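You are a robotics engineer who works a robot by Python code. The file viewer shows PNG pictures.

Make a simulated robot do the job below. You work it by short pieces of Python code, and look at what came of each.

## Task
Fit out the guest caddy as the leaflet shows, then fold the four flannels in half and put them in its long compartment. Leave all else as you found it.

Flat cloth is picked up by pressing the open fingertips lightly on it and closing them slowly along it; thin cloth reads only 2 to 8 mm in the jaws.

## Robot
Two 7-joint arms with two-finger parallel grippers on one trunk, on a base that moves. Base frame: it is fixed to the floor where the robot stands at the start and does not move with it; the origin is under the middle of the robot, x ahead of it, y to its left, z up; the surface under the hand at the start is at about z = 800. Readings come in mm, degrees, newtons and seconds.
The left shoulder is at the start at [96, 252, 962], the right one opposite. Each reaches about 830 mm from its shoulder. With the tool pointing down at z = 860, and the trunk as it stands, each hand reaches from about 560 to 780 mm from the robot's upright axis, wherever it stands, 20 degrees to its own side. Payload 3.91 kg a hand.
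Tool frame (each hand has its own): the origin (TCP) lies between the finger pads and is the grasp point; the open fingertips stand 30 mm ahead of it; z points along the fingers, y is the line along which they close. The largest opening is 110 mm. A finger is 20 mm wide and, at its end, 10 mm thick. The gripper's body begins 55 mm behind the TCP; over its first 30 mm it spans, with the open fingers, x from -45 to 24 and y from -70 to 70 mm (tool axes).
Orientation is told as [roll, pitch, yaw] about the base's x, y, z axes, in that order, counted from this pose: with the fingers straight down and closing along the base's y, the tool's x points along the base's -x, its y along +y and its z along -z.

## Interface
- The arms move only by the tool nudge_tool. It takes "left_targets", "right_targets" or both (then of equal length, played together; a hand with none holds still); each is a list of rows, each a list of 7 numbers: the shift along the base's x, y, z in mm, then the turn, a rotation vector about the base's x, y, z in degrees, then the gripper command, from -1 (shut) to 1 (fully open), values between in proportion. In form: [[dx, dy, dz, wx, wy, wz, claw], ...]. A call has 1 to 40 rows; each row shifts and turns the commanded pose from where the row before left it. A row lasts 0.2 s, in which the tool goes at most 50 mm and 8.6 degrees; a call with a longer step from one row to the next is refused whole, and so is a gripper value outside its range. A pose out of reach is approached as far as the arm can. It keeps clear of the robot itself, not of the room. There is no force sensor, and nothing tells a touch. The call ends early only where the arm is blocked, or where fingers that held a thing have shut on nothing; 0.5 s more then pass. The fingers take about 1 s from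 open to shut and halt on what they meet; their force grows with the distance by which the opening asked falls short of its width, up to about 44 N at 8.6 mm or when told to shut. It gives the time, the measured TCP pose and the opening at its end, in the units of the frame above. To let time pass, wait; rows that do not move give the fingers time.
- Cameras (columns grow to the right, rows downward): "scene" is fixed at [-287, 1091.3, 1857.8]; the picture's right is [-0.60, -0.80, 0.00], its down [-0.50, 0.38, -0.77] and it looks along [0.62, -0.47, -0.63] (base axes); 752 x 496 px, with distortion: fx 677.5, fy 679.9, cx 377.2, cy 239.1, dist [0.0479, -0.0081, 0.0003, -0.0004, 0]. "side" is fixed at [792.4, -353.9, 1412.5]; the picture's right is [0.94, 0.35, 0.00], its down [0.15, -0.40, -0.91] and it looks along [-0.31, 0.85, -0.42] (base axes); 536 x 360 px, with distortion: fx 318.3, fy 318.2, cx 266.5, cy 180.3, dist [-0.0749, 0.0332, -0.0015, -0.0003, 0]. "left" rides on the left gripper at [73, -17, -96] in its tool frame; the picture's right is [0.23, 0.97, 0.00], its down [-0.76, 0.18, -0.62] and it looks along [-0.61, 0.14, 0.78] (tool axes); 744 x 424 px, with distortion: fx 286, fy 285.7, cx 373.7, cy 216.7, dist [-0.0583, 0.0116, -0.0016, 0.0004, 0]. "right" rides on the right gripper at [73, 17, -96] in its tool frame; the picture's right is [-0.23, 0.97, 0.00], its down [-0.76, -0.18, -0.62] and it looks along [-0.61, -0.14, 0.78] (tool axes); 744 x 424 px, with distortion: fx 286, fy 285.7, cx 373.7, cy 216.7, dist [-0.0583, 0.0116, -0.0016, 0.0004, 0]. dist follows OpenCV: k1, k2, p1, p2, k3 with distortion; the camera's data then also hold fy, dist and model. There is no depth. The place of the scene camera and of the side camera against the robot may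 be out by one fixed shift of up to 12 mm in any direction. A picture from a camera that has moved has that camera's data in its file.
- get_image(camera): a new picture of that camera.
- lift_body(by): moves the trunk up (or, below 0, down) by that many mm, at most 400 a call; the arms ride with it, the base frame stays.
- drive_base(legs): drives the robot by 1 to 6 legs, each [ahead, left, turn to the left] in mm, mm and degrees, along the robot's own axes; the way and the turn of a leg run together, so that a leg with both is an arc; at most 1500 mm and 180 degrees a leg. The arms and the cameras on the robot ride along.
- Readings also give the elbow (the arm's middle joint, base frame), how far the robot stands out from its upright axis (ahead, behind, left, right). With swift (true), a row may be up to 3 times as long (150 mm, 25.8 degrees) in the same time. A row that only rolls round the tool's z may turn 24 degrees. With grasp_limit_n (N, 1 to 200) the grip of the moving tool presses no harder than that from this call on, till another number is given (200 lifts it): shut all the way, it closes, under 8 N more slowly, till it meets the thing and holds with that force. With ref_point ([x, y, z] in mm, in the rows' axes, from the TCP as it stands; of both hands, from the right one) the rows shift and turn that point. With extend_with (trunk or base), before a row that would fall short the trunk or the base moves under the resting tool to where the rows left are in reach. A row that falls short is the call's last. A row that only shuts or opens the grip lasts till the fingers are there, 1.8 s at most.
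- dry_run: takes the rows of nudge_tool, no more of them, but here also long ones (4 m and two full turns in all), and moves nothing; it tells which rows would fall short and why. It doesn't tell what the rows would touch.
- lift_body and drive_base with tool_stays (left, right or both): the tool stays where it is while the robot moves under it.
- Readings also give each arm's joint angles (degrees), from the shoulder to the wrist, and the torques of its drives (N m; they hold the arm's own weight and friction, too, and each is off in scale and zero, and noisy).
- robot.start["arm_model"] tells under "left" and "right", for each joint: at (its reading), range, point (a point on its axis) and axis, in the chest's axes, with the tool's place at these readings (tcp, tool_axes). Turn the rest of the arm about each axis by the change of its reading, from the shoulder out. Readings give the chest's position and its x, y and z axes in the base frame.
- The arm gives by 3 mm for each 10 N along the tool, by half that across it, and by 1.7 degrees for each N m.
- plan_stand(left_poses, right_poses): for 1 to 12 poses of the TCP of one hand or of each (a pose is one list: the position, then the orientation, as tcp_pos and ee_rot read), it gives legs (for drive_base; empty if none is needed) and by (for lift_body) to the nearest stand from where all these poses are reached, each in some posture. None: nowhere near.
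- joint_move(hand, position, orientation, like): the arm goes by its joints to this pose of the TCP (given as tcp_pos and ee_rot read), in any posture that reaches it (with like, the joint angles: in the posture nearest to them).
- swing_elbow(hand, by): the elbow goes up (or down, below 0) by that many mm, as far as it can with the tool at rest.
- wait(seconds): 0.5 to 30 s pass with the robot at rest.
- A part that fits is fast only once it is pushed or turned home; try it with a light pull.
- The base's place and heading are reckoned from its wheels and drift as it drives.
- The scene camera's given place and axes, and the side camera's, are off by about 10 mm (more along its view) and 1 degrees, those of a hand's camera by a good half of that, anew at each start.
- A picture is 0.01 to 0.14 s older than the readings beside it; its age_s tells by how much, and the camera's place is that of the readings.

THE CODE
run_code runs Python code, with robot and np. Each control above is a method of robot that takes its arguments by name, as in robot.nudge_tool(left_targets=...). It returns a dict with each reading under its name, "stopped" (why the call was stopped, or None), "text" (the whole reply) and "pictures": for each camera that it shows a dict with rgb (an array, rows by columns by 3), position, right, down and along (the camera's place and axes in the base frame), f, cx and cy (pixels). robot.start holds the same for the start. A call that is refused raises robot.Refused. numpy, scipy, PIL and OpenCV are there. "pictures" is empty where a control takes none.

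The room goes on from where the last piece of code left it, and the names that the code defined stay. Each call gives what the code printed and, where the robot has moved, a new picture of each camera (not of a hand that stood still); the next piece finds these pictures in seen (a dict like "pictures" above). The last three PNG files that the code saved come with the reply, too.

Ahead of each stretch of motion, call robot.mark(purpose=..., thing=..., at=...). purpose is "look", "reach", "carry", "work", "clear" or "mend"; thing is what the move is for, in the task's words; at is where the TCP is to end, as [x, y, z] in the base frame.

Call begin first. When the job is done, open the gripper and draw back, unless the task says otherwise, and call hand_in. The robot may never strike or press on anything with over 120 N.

Request:
begin()

```text
The code runs in /workdir/runs/start0.
clock: 0.0
left_tcp_pos: [399.8, 438.4, 1087.8]
left_ee_rot: [-0.4, 0.1, 0.4]
left_width: 110.0
left_joint angles: [42.8, 134.6, 12.4, 95.1, 137.2, -100.1, 13.0]
left_joint torques: [6.38, 9.66, 5.76, -4.39, 0.05, -0.02, -0.16]
left_elbow: [104.0, 485.0, 1202.0]
right_tcp_pos: [493.9, 48.3, 1069.6]
right_ee_rot: [0.1, 0.2, 0.3]
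right_width: 110.0
right_joint angles: [162.0, -1.7, -85.8, 61.5, -59.9, 107.8, -110.9]
right_joint torques: [15.66, 4.63, 3.42, -3.39, 0.05, -0.04, 0.01]
right_elbow: [369.0, -211.9, 1151.2]
trunk travel left (down, up): [-221.0, 293.0]
robot x, y, heading: [-0.9, -0.8, -0.1]
stands out: [540.0, 320.0, 560.0, 310.0]
chest position: [80.2, -0.0, 974.6]
chest axes: [[0.7904, 0.0, -0.6126], [0.0, 1.0, 0.0], [0.6126, 0.0, 0.7904]]
at 0 s; pictures: scene, right, left, side
```

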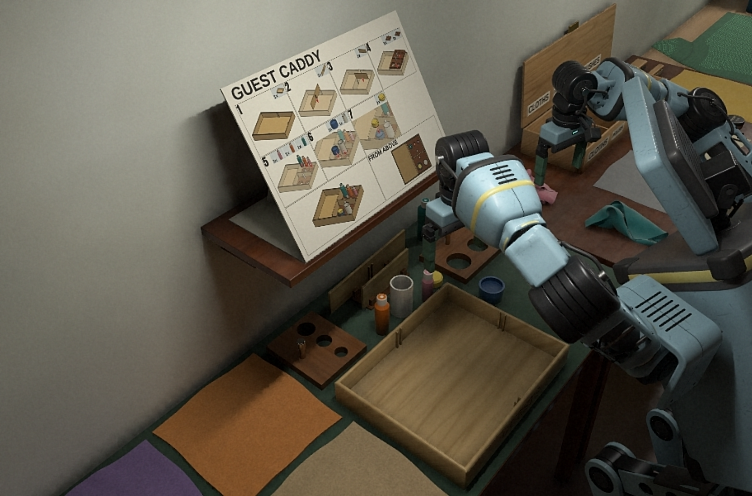

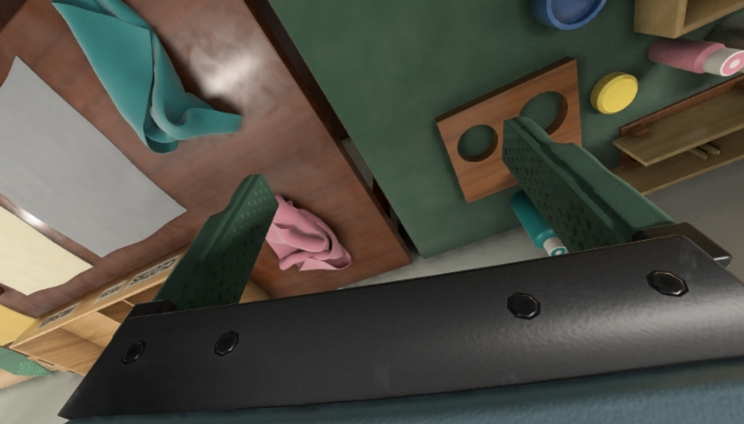

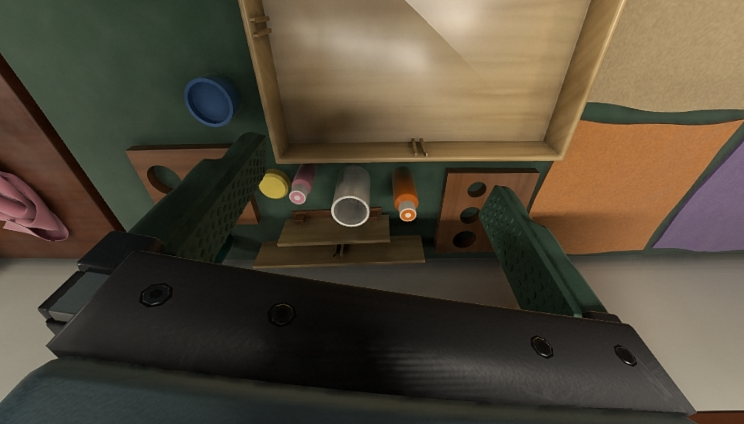

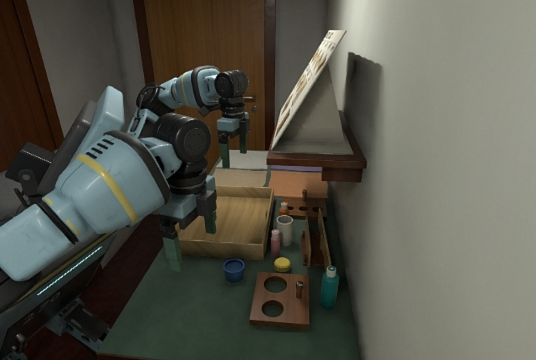

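```python
import cv2, numpy as np, json
from PIL import Image
S=robot.start
print(S.keys())
for k,v in S['pictures'].items():
    print(k,{a:(b if a!='rgb' else b.shape) for a,b in v.items()})
print(json.dumps(S['arm_model'],default=str))
def crop(pic,box,scale,name):
    im=pic['rgb'] if isinstance(pic,dict) else pic
    x0,y0,x1,y1=box
    c=cv2.resize(im[y0:y1,x0:x1],None,fx=scale,fy=scale,interpolation=cv2.INTER_CUBIC)
    Image.fromarray(c).save(name)
P0=S['pictures']
crop(P0['scene'],(210,0,460,270),5,'a.png')
crop(P0['scene'],(250,200,590,496),4,'b.png')
crop(P0['side'],(160,140,380,350),5,'c.png')
```

```text
dict_keys(['stopped', 'text', 'clock', 'left_tcp_pos', 'left_ee_rot', 'left_width', 'left_joint angles', 'left_joint torques', 'left_elbow', 'right_tcp_pos', 'right_ee_rot', 'right_width', 'right_joint angles', 'right_joint torques', 'right_elbow', 'trunk travel left (down, up)', 'robot x, y, heading', 'stands out', 'chest position', 'chest axes', 'pictures', 'arm_model'])
scene {'position': array([-287. , 1091.3, 1857.8]), 'right': array([-0.6038, -0.7971,  0.    ]), 'down': array([-0.5041,  0.3818, -0.7747]), 'along': array([ 0.6175, -0.4677, -0.6324]), 'f': 677.5, 'cx': 377.2, 'cy': 239.1, 'fy': 679.9, 'dist': array([ 0.0479, -0.0081,  0.0003, -0.0004,  0.    ]), 'model': 'radial', 'age_s': 0.074, 'rgb': (496, 752, 3)}
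right {'position': array([ 421.5,   64.7, 1166.4]), 'right': array([ 2.203e-01,  9.755e-01, -4.000e-04]), 'down': array([ 0.7661, -0.1727,  0.619 ]), 'along': array([ 0.6037, -0.1367, -0.7854]), 'f': 286.0, 'cx': 373.7, 'cy': 216.7, 'fy': 285.7, 'dist': array([-0.0583,  0.0116, -0.0016,  0.0004,  0.    ]), 'model': 'radial', 'age_s': 0.021, 'rgb': (424, 744, 3)}
left {'position': array([ 326.9,  421.3, 1184.2]), 'right': array([-0.2354,  0.9719, -0.0074]), 'down': array([0.7622, 0.1893, 0.619 ]), 'along': array([ 0.603 ,  0.1401, -0.7854]), 'f': 286.0, 'cx': 373.7, 'cy': 216.7, 'fy': 285.7, 'dist': array([-0.0583,  0.0116, -0.0016,  0.0004,  0.    ]), 'model': 'radial', 'age_s': 0.042, 'rgb': (424, 744, 3)}
side {'position': array([ 792.4, -353.9, 1412.5]), 'right': array([0.938 , 0.3466, 0.    ]), 'down': array([ 0.1467, -0.397 , -0.906 ]), 'along': array([-0.314 ,  0.8498, -0.4233]), 'f': 318.3, 'cx': 266.5, 'cy': 180.3, 'fy': 318.2, 'dist': array([-0.0749,  0.0332, -0.0015, -0.0003,  0.    ]), 'model': 'radial', 'age_s': 0.117, 'rgb': (360, 536, 3)}
{"left": {"at": [42.81, 134.57, 12.44, 95.07, 137.22, -100.12, 13.01], "range": [[-66.0, 170.0], [-23.0, 147.0], [-147.0, 147.0], [2.0, 144.0], [-164.0, 164.0], [-115.0, 115.0], [-172.0, 172.0]], "point": [[20.0, 182.0, 0.0], [20.0, 252.0, 0.0], [-27.6, 323.1, 51.4], [-120.4, 484.5, 194.6], [-68.9, 484.4, 283.6], [67.3, 439.8, 435.6], [100.9, 439.4, 392.1]], "axis": [[0.0, -1.0, 0.0], [0.7336, 0.0, 0.6795], [0.4769, -0.7123, -0.5149], [0.6307, 0.6854, -0.364], [-0.6519, 0.2135, -0.7276], [-0.177, -0.9759, -0.1278], [-0.6114, 0.0073, 0.7913]], "slides": [false, false, false, false, false, false, false], "tcp": [183.4, 438.4, 285.3], "tool_axes": [[-0.7913, -0.0071, -0.6113], [-0.0012, 0.9999, -0.0101], [0.6114, -0.0073, -0.7913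]]}, "right": {"at": [162.05, -1.73, -85.78, 61.51, -59.9, 107.84, -110.91], "range": [[-66.0, 170.0], [-23.0, 147.0], [-147.0, 147.0], [2.0, 144.0], [-164.0, 164.0], [-115.0, 115.0], [-172.0, 172.0]], "point": [[20.0, -182.0, 0.0], [20.0, -252.0, 0.0], [50.8, -249.0, 94.9], [120.1, -212.0, 316.3], [137.0, -137.9, 385.5], [153.1, 48.1, 479.1], [186.7, 48.2, 435.5]], "axis": [[0.0, -1.0, 0.0], [0.9513, 0.0, -0.3082], [0.3081, 0.0303, 0.9509], [-0.9481, -0.0735, 0.3095], [0.0772, 0.8906, 0.4482], [-0.7424, 0.3514, -0.5703], [0.6098, 0.002, -0.7926]], "slides": [false, false, false, false, false, false, false], "tcp": [269.0, 48.5, 328.5], "tool_axes": [[-0.7925, -0.0059, -0.6098], [-0.0059, 1.0, -0.002], [0.6098, 0.002, -0.7926]]}}
at 0 s; pictures: a.png, b.png, c.png
```

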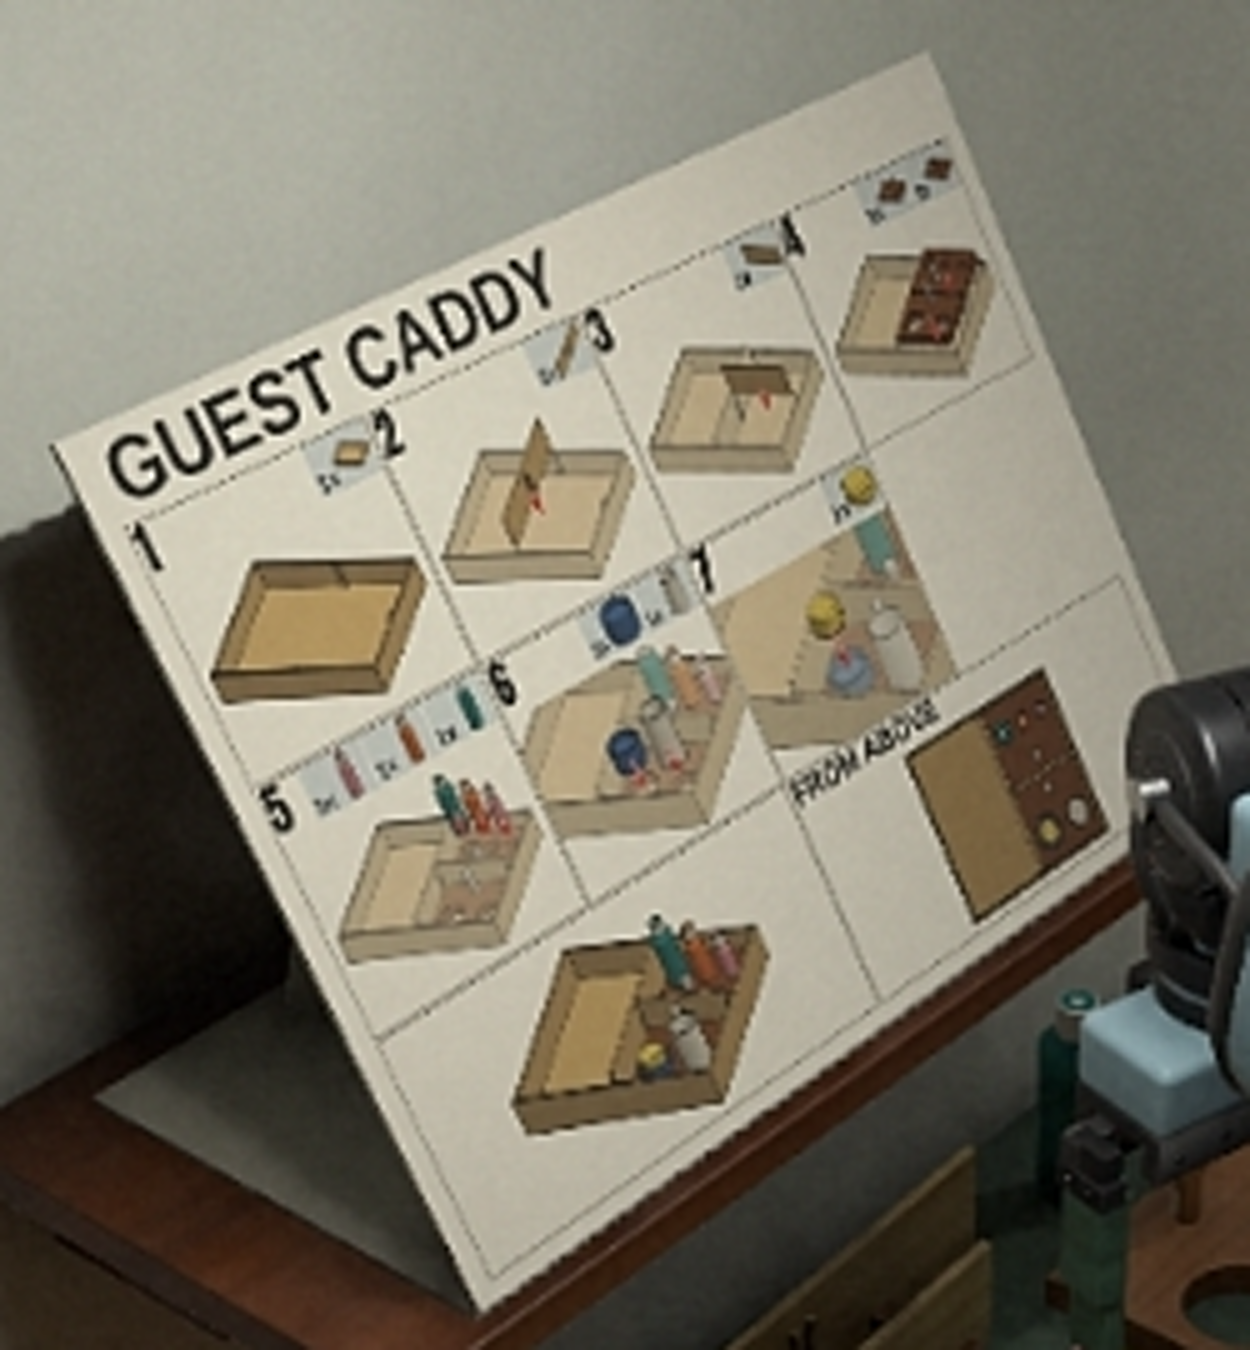

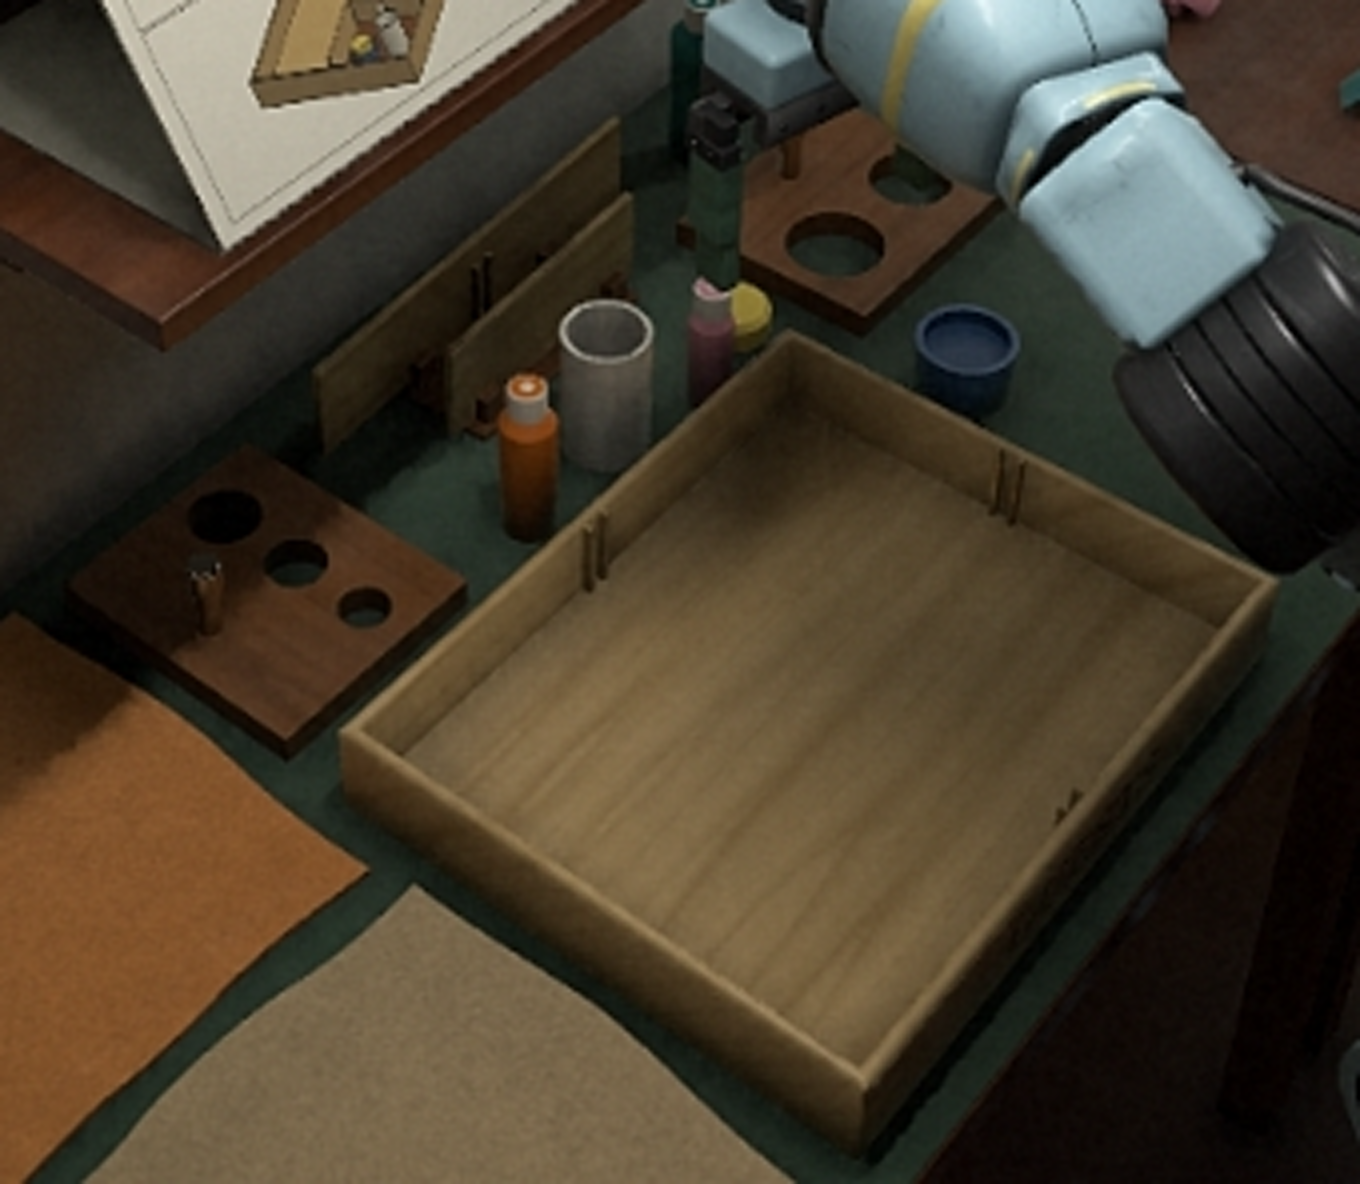

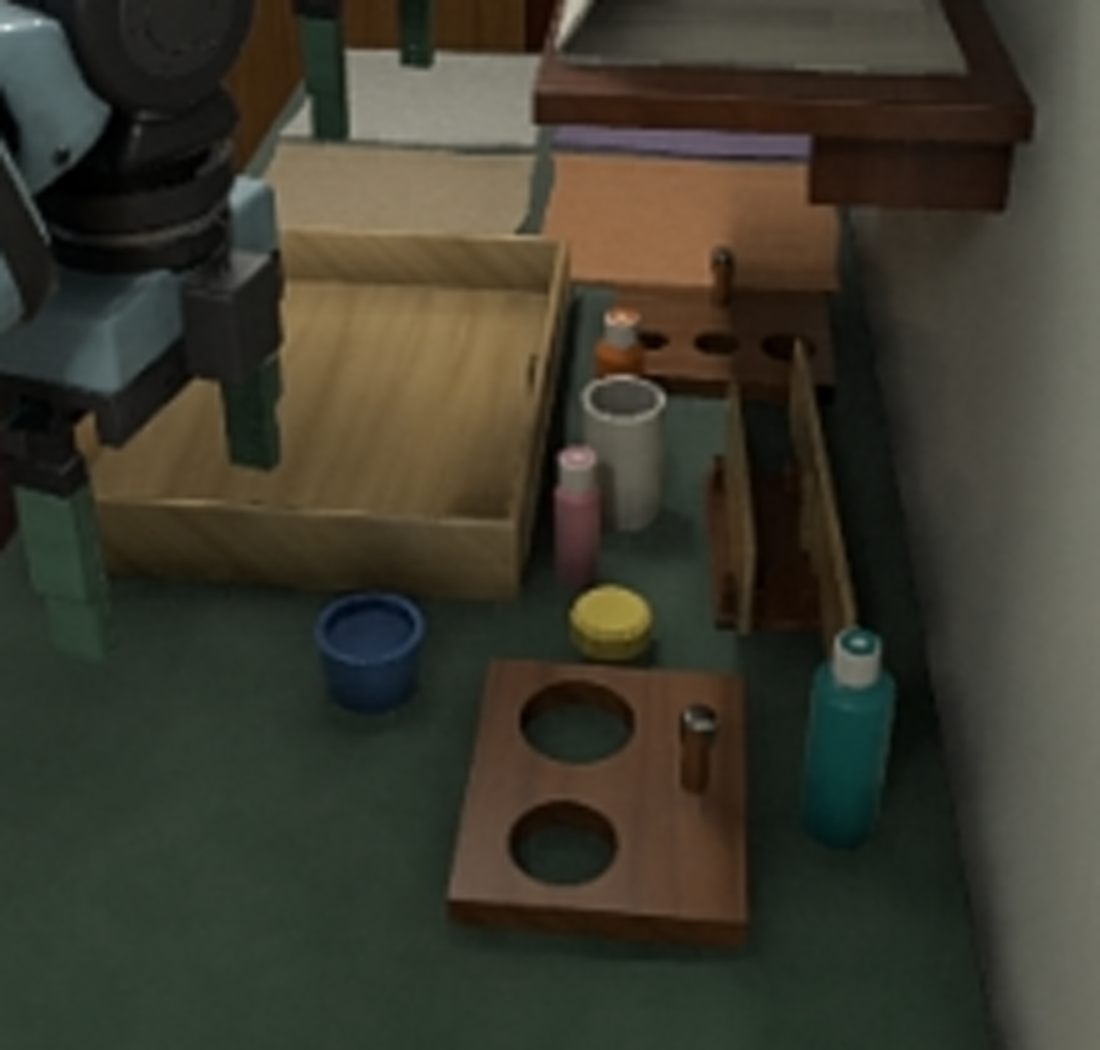

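```python
def KD(p):
    K=np.array([[p['f'],0,p['cx']],[0,p.get('fy',p['f']),p['cy']],[0,0,1.]])
    return K,np.array(p['dist'],float)
def Rm(p):
    R=np.array([p['right'],p['down'],p['along']],float)
    u,_,vt=np.linalg.svd(R); return u@vt
def ray(p,uv):
    K,D=KD(p)
    n=cv2.undistortPointsIter(np.array(uv,float).reshape(-1,1,2),K,D,None,None,(3,50,1e-9)).reshape(-1,2)
    d=np.c_[n,np.ones(len(n))]@Rm(p)
    return d/np.linalg.norm(d,axis=1,keepdims=True)
def onz(p,uv,z):
    d=ray(p,uv); o=np.array(p['position'])
    return o+d*((z-o[2])/d[:,2])[:,None]
def proj(p,X):
    K,D=KD(p); X=np.array(X,float).reshape(-1,3)
    c=(X-p['position'])@Rm(p).T
    x=c[:,0]/c[:,2]; y=c[:,1]/c[:,2]; r2=x*x+y*y
    k1,k2,p1,p2,k3=D
    f=1+k1*r2+k2*r2**2+k3*r2**3
    xd=x*f+2*p1*x*y+p2*(r2+2*x*x); yd=y*f+p1*(r2+2*y*y)+2*p2*x*y
    uv=np.c_[K[0,0]*xd+K[0,2],K[1,1]*yd+K[1,2]]
    uv[c[:,2]<=0]=-1e4
    return uv
def tri(obs):
    A=np.zeros((3,3));b=np.zeros(3)
    L=[]
    for p,uv in obs:
        d=ray(p,uv)[0];o=np.array(p['position']);M=np.eye(3)-np.outer(d,d)
        A+=M;b+=M@o;L.append((M,o))
    X=np.linalg.solve(A,b)
    return X.round(1),[round(float(np.linalg.norm(M@(X-o))),1) for M,o in L]
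def avg(cam,n=6):
    ps=[robot.get_image(camera=cam)['pictures'][cam] for i in range(n)]
    p=dict(ps[-1]); p['rgb']=np.mean([q['rgb'].astype(float) for q in ps],0).round().astype(np.uint8)
    return p
A0={c:avg(c,8) for c in ['scene','side','left','right']}
src=np.float32([[221,88.5],[395.5,10.5],[462,162],[306,262]])
H=cv2.getPerspectiveTransform(src,np.float32([[0,0],[1500,0],[1500,1100],[0,1100]]))
Image.fromarray(cv2.warpPerspective(A0['scene']['rgb'],H,(1500,1100),flags=cv2.INTER_LANCZOS4)).save('a.png')
def gam(im,g=0.7): return (255*(im/255.)**g).astype(np.uint8)
crop(gam(A0['left']['rgb']),(120,0,620,290),3,'b.png')
crop(gam(A0['right']['rgb']),(420,0,744,280),4,'c.png')
```

```text
at 0 s; pictures: a.png, b.png, c.png
```

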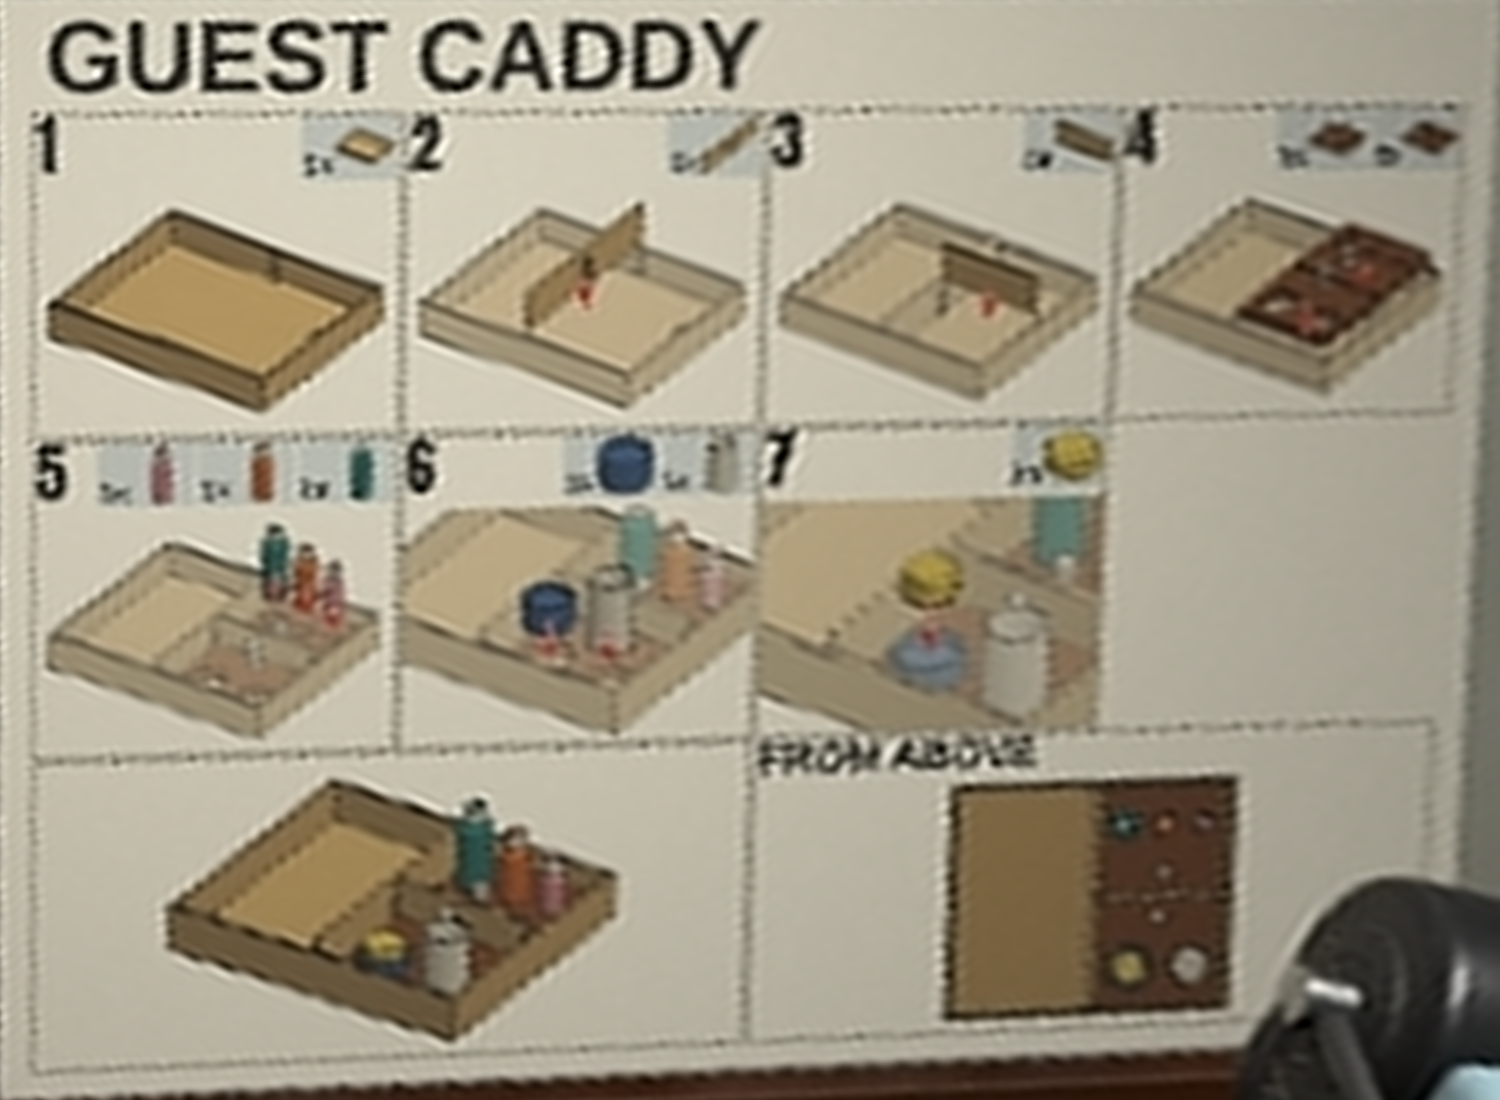

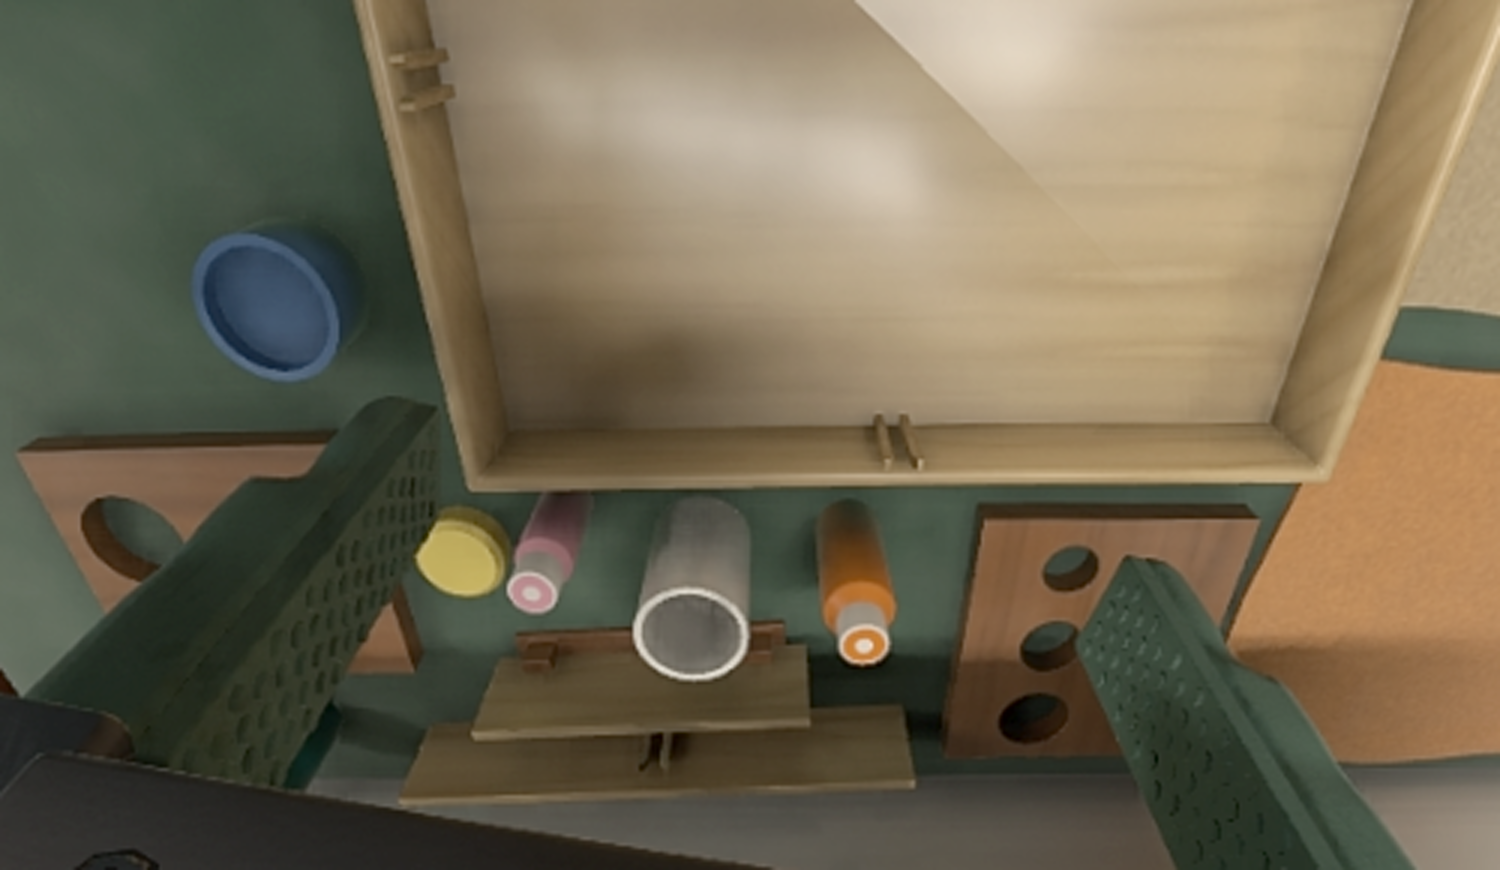

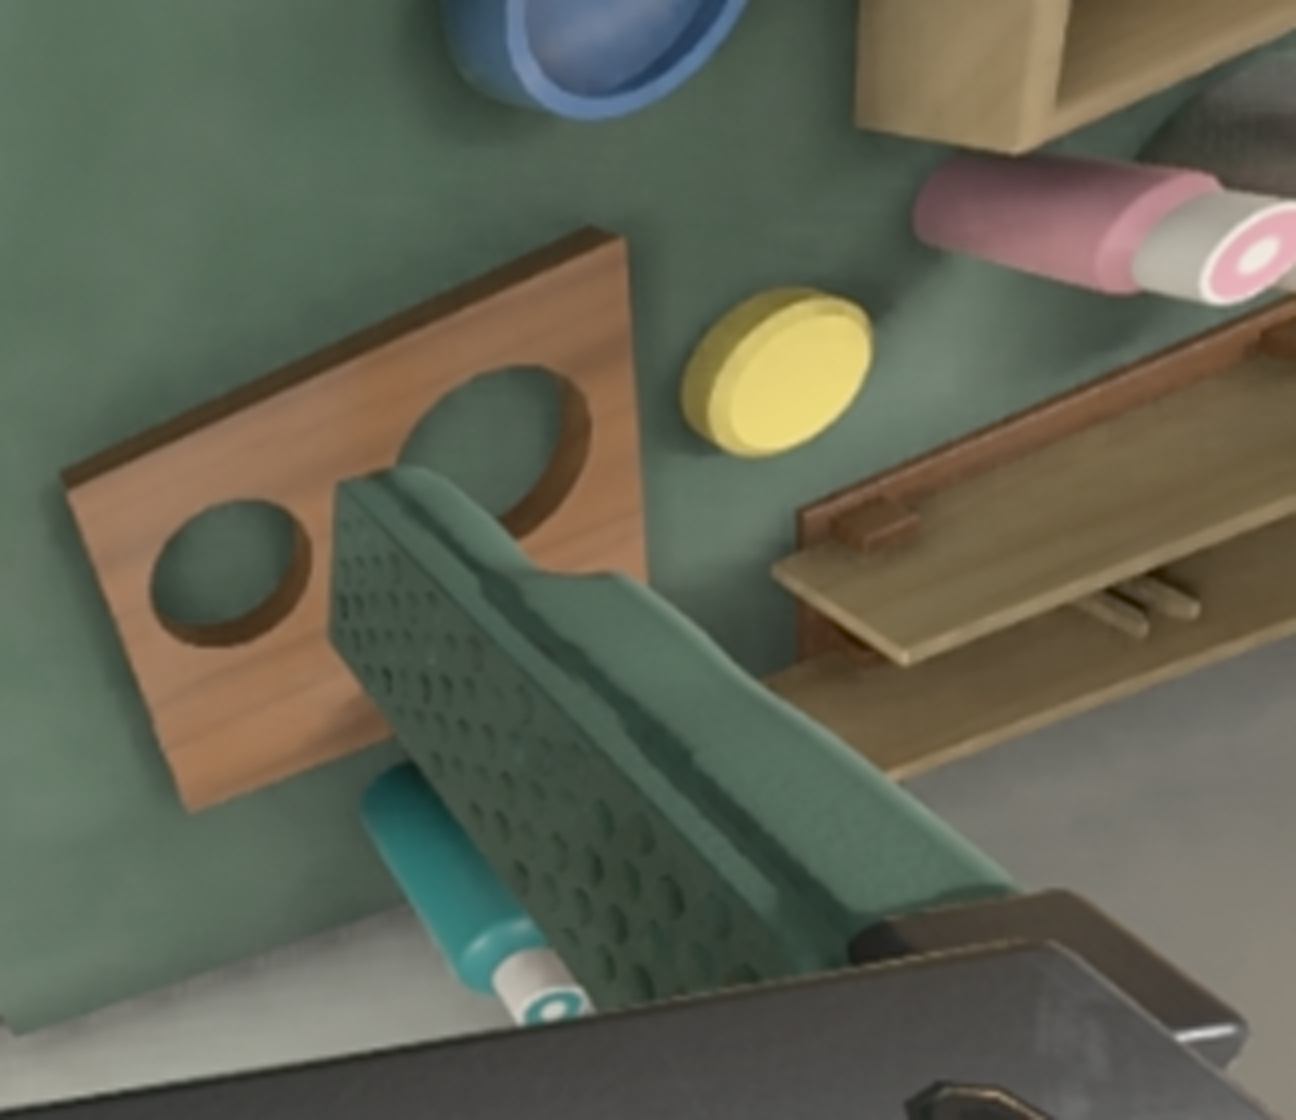

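```python
sc,sd,L0,R0=A0['scene'],A0['side'],A0['left'],A0['right']
fb=lambda x,y:(250+(x+.5)/4-.5,200+(y+.5)/4-.5)   # scene crop
fs=lambda x,y:(160+(x+.5)/5-.5,140+(y+.5)/5-.5)
fl=lambda x,y:(120+(x+.5)/3-.5,(y+.5)/3-.5)
fr=lambda x,y:(420+(x+.5)/4-.5,(y+.5)/4-.5)
pts={
'caddy far right top':[(sc,fb(789,331)),(sd,fs(521,520)),(L0,fl(470,490)),(R0,fr(1018,152))],
'caddy far left top':[(sc,fb(342,733)),(sd,fs(568,236)),(L0,fl(1328,478))],
'orange top':[(sc,fb(527,385)),(sd,fs(622,316)),(L0,fl(863,645))],
'pink top':[(sc,fb(712,290)),(sd,fs(577,456)),(L0,fl(532,593)),(R0,fr(1260,255))],
'teal top':[(sc,(210+1078/5-.4,1000/5-.4)),(sd,fs(859,641)),(R0,fr(555,1007))],
'tumbler top':[(sc,fb(606,330)),(sd,fs(624,398)),(L0,fl(692,633))],
'dish top':[(sc,fb(967,342)),(sd,fs(370,630)),(L0,fl(268,305))],
'soap top':[(sc,fb(745,310)),(sd,fs(611,613)),(L0,fl(460,558)),(R0,fr(790,380))],
'long top R':[(sc,fb(617,120)),(sd,fs(855,620)),(L0,fl(402,802))],
'long top L':[(sc,fb(316,372)),(sd,fs(800,342)),(L0,fl(914,786))],
'short top R':[(sc,fb(630,195)),(sd,fs(750,545)),(L0,fl(474,737)),(R0,fr(905,660))],
'short top L':[(sc,fb(450,348)),(sd,fs(732,378)),(L0,fl(810,723))],
'rack3 near right':[(sc,fb(466,580)),(L0,fl(983,518))],
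'rack3 near left':[(sc,fb(287,741)),(L0,fl(1259,517))],
'rack3 far right':[(sc,fb(245,445)),(L0,fl(946,756)),(sd,fs(832,385))],
'rack3 knob':[(sc,fb(205,565)),(sd,fs(722,255))],
'rack2 near right':[(sd,fs(448,902)),(L0,fl(20,451)),(R0,fr(68,490))],
'rack2 near left':[(sd,fs(492,660)),(sc,fb(862,317)),(R0,fr(626,238))],
'rack2 far right':[(sd,fs(747,922)),(R0,fr(190,812))],
'rack2 far left':[(sd,fs(745,675)),(L0,fl(415,671)),(sc,fb(678,228))],
}
for k,v in pts.items(): print(k,*tri(v))
def ortho(p,z,xr,yr,s=1.0,name=None,grid=50,g=0.7):
    # image: up = +x, left = +y
    xs=np.arange(xr[1],xr[0],-1/s); ys=np.arange(yr[1],yr[0],-1/s)
    X,Y=np.meshgrid(xs,ys,indexing='ij')
    uv=proj(p,np.c_[X.ravel(),Y.ravel(),np.full(X.size,z)]).astype(np.float32)
    c=(np.c_[X.ravel(),Y.ravel(),np.full(X.size,z)]-p['position'])@Rm(p).T
    uv[(np.hypot(c[:,0],c[:,1])>2.0*c[:,2])]=-1e4
    im=cv2.remap(gam(p['rgb'],g),uv[:,0].reshape(X.shape),uv[:,1].reshape(X.shape),cv2.INTER_CUBIC)
    if grid:
        ov=im.copy()
        for x in np.arange(np.ceil(xr[0]/grid)*grid,xr[1],grid):
            r=int(round((xr[1]-x)*s)); cv2.line(ov,(0,r),(im.shape[1],r),(0,255,255),1); cv2.putText(im,str(int(x)),(2,r-2),0,0.4,(255,255,0),1)
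        for y in np.arange(np.ceil(yr[0]/grid)*grid,yr[1],grid):
            r=int(round((yr[1]-y)*s)); cv2.line(ov,(r,0),(r,im.shape[0]),(0,255,255),1); cv2.putText(im,str(int(y)),(r+2,12),0,0.4,(255,255,0),1)
        im=cv2.addWeighted(im,0.75,ov,0.25,0)
    if name: Image.fromarray(im).save(name)
    return im
ortho(sc,800,(-100,900),(-400,1400),0.9,'a.png',100)
ortho(L0,800,(-100,900),(-400,1400),0.9,'b.png',100)
ortho(sd,800,(-100,900),(-400,1400),0.9,'c.png',100)
```

```text
caddy far right top [508.9 334.2 861.9] [31.1, 19.9, 11.4, 2.3]
caddy far left top [420.9 677.6 866.8] [23.3, 17.6, 6.1]
orange top [517.4 500.6 910. ] [25.9, 18.4, 9.2]
pink top [532.7 367.9 892.6] [29.2, 17.9, 11.2, 3.4]
teal top [711.  223.8 919.9] [29.0, 25.3, 8.5]
tumbler top [540.3 433.3 892.5] [27.6, 18.4, 10.7]
dish top [459.1 243.7 835.9] [29.0, 16.9, 12.2]
soap top [567.8 318.3 826.5] [35.7, 20.8, 14.2, 4.3]
long top R [704.7 299.5 870.4] [34.3, 21.0, 15.1]
long top L [621.5 561.8 877.9] [27.6, 20.1, 11.0]
short top R [639.7 340.7 875.5] [32.4, 20.3, 12.9, 3.0]
short top L [590.7 498.1 879.9] [27.8, 20.0, 10.6]
rack3 near right [474.9 555.6 839.8] [15.7, 15.7]
rack3 near left [446.7 681.  835.5] [14.4, 14.4]
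rack3 far right [641.4 595.7 828.9] [26.9, 10.8, 19.3]
rack3 knob [542.4 671.7 869.8] [20.4, 20.4]
rack2 near right [571.3 114.7 816.2] [5.3, 4.9, 8.9]
rack2 near left [517.3 262.6 821.6] [21.3, 26.1, 7.1]
rack2 far right [704.9 153.  809.8] [5.1, 5.1]
rack2 far left [651.4 294.4 821.2] [20.9, 14.4, 34.6]
at 0 s; pictures: a.png, b.png, c.png
```

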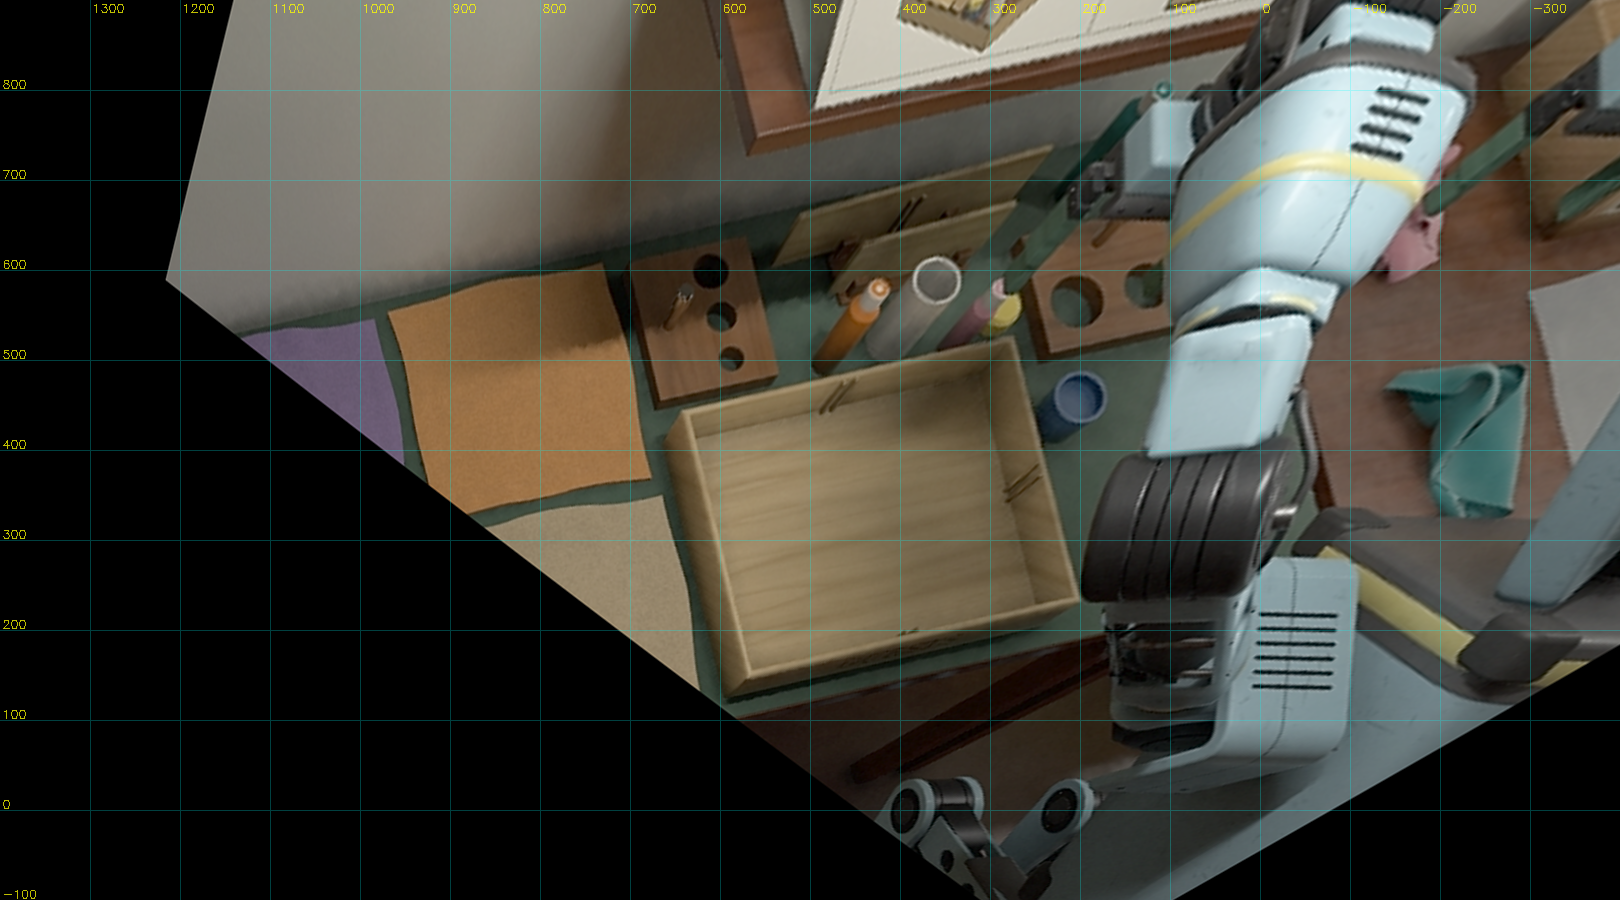

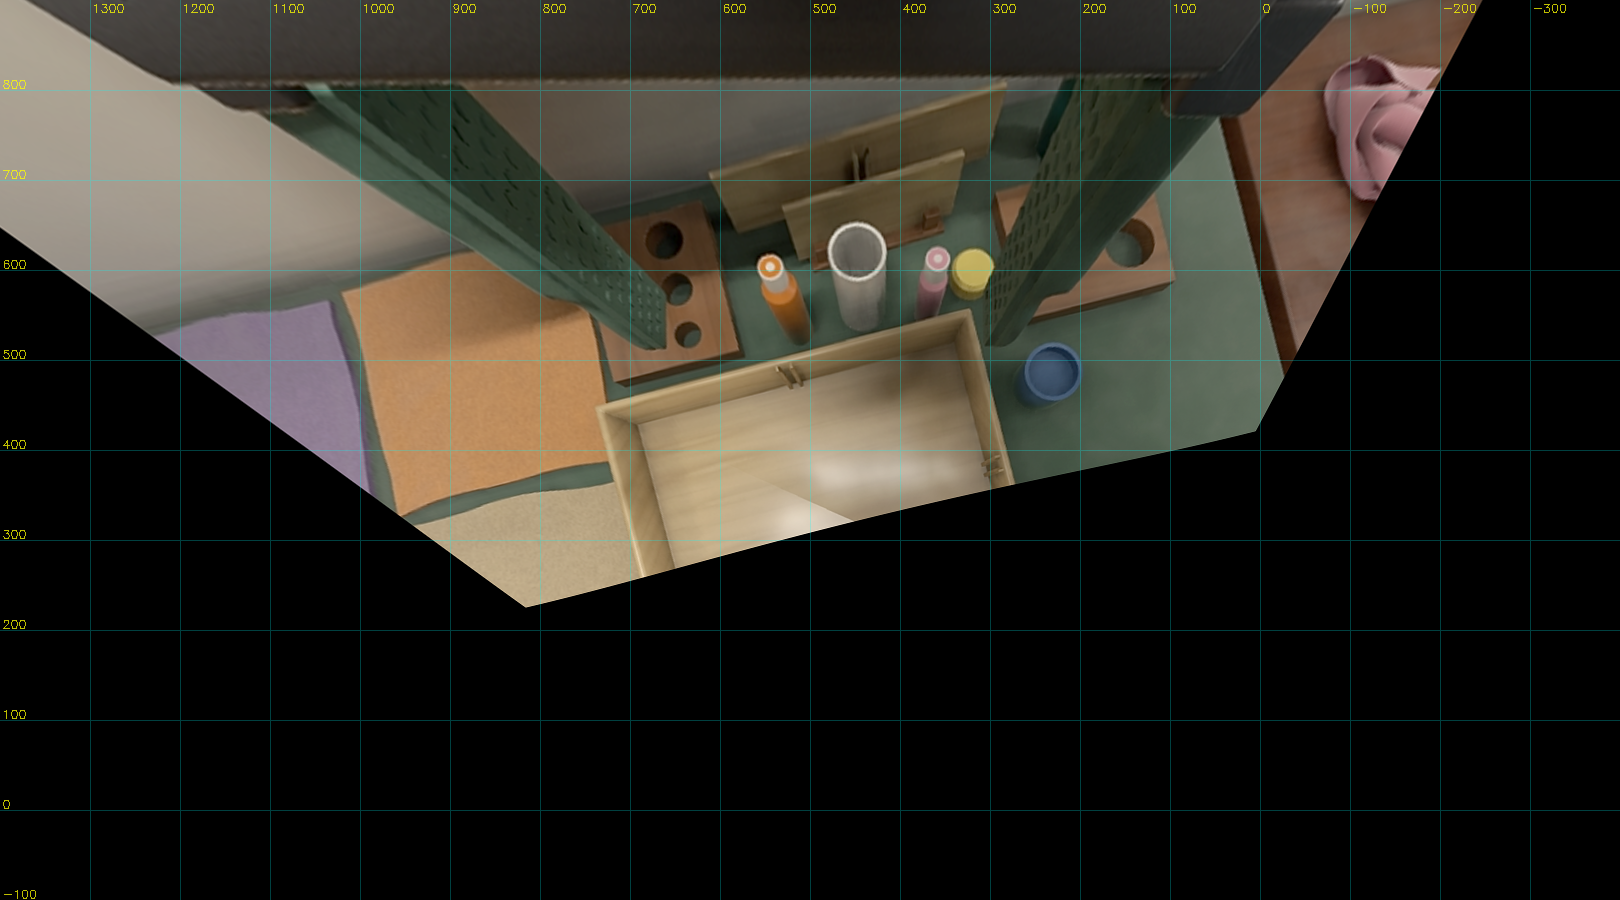

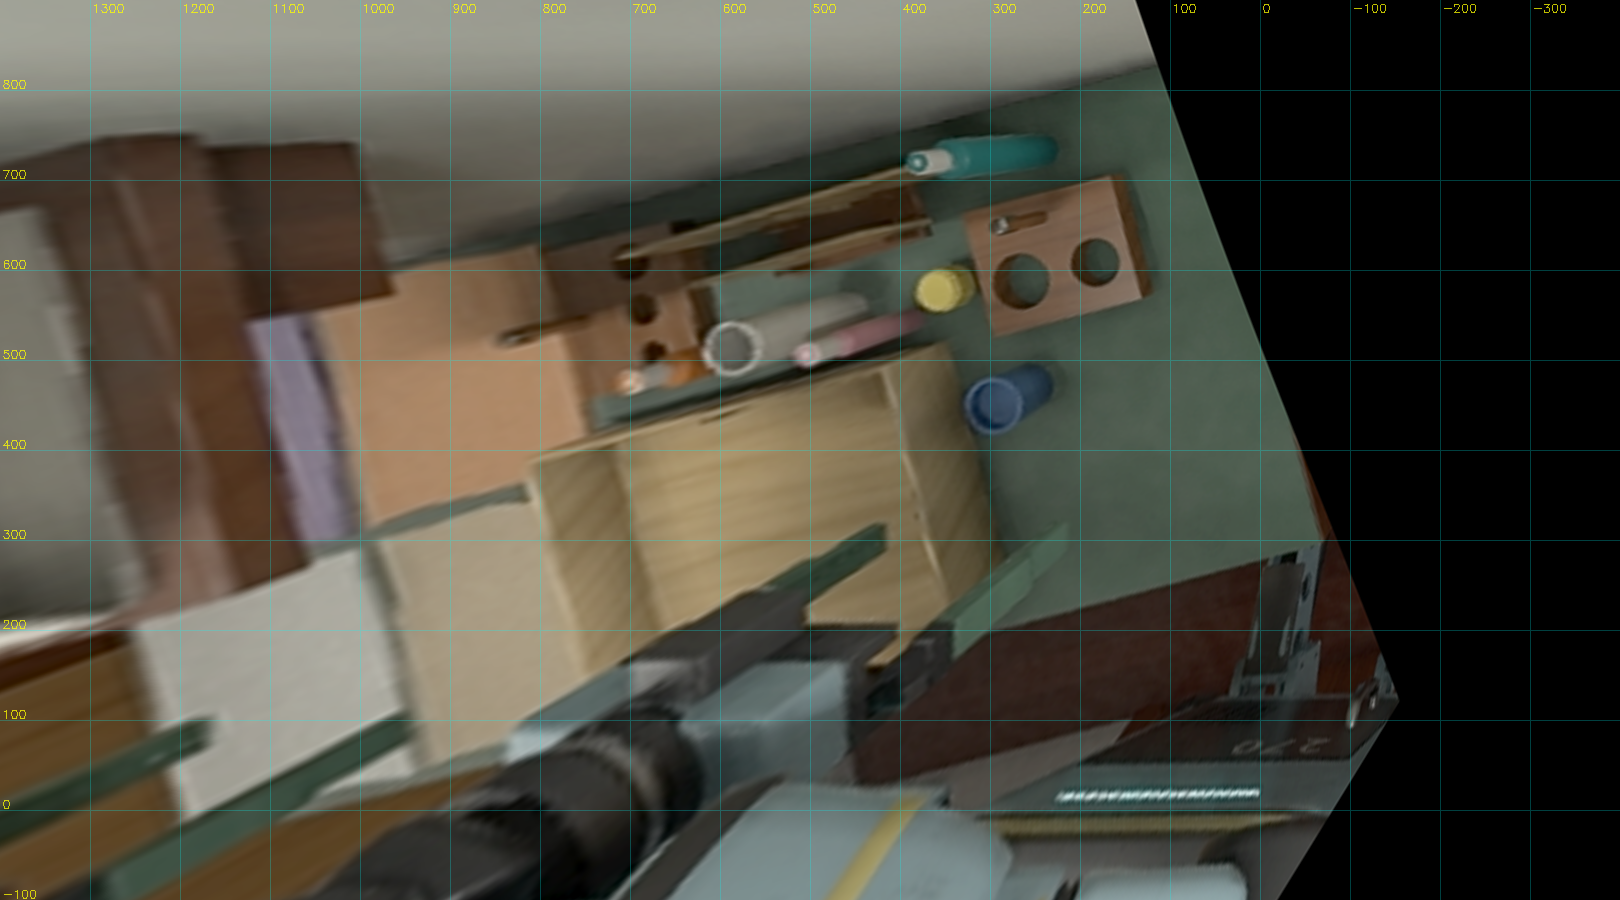

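```python
from scipy.optimize import least_squares
from scipy.spatial.transform import Rotation as Rot
def adj(p,d):
    q=dict(p); R=Rm(p)@Rot.from_rotvec(np.radians(d[3:6])).as_matrix().T
    q['right'],q['down'],q['along']=R; q['position']=np.array(p['position'])+d[:3]; return q
cams=[sc,sd,L0,R0]
names=[k for k in pts if k not in('rack2 far left','rack2 near left')]
X0=np.array([tri(pts[k])[0] for k in names])
def res(x):
    cs=[adj(c,x[6*i:6*i+6]) for i,c in enumerate(cams)]
    X=x[24:].reshape(-1,3); r=[]
    for k,P in zip(names,X):
        for p,uv in pts[k]:
            i=[j for j,c in enumerate(cams) if c is p][0]
            r+=list((proj(cs[i],P)[0]-uv)/0.6)
    for i,(a,b) in enumerate([(14,1),(14,1),(4,.5),(4,.5)]):
        r+=list(x[6*i:6*i+3]/a)+list(x[6*i+3:6*i+6]/b)
    return np.array(r)
s=least_squares(res,np.r_[np.zeros(24),X0.ravel()],loss='soft_l1')
print(s.x[:24].reshape(4,6).round(2),s.cost)
sc1,sd1,L1,R1=[adj(c,s.x[6*i:6*i+6]) for i,c in enumerate(cams)]
XX=dict(zip(names,s.x[24:].reshape(-1,3)))
a=XX['caddy far left top']-XX['caddy far right top']; TH=np.degrees(np.arctan2(-a[0],a[1])); print('theta',TH)
def Rz(a): return Rot.from_euler('z',a,degrees=True).as_matrix()
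def toT(X): return np.array(X)@Rz(TH)
def frT(X): return np.array(X)@Rz(TH).T
for k in names: print(k,XX[k].round(1),toT(XX[k]).round(1))
crop(gam(sd['rgb']),(240,10,400,200),6,'a.png')
crop(gam(sc['rgb']),(180,150,480,320),5,'b.png')
crop(gam(sc['rgb']),(480,0,752,260),4,'c.png')
```

```text
[[-11.22   1.76   1.93   0.11  -0.9    1.48]
 [-15.82   4.8   -2.39  -0.34   0.03  -0.16]
 [ -1.47  -1.3    1.41  -0.     0.68  -0.41]
 [  4.38   0.73  -1.36  -0.09  -0.13  -0.13]] 15.528018257678148
theta 14.471099906274748
caddy far right top [513.8 336.6 860.9] [581.6 197.5 860.9]
caddy far left top [423.8 685.3 862.3] [581.6 557.7 862.3]
orange top [521.6 506.8 907.9] [631.7 360.4 907.9]
pink top [537.9 371.4 892.2] [613.7 225.2 892.2]
teal top [720.2 233.3 919.7] [755.7  45.9 919.7]
tumbler top [544.1 439.  891.4] [636.6 289.1 891.4]
dish top [462.1 248.6 840. ] [509.6 125.3 840. ]
soap top [573.9 323.1 825.3] [636.4 169.5 825.3]
long top R [709.1 306.4 870.3] [763.1 119.5 870.3]
long top L [626.5 570.4 874.6] [749.2 395.8 874.6]
short top R [645.9 344.9 873.7] [711.6 172.6 873.7]
short top L [594.9 505.3 877.4] [702.3 340.6 877.4]
rack3 near right [494.2 565.6 825.5] [619.8 424.2 825.5]
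rack3 near left [461.3 694.6 825.8] [620.2 557.3 825.8]
rack3 far right [647.  605.1 824.3] [777.7 424.2 824.3]
rack3 knob [545.4 686.2 869.6] [699.6 528.2 869.6]
rack2 near right [565.  112.3 820.2] [575.1 -32.5 820.2]
rack2 far right [694.9 145.  822.8] [709.1 -33.3 822.8]
at 0 s; pictures: a.png, b.png, c.png
```

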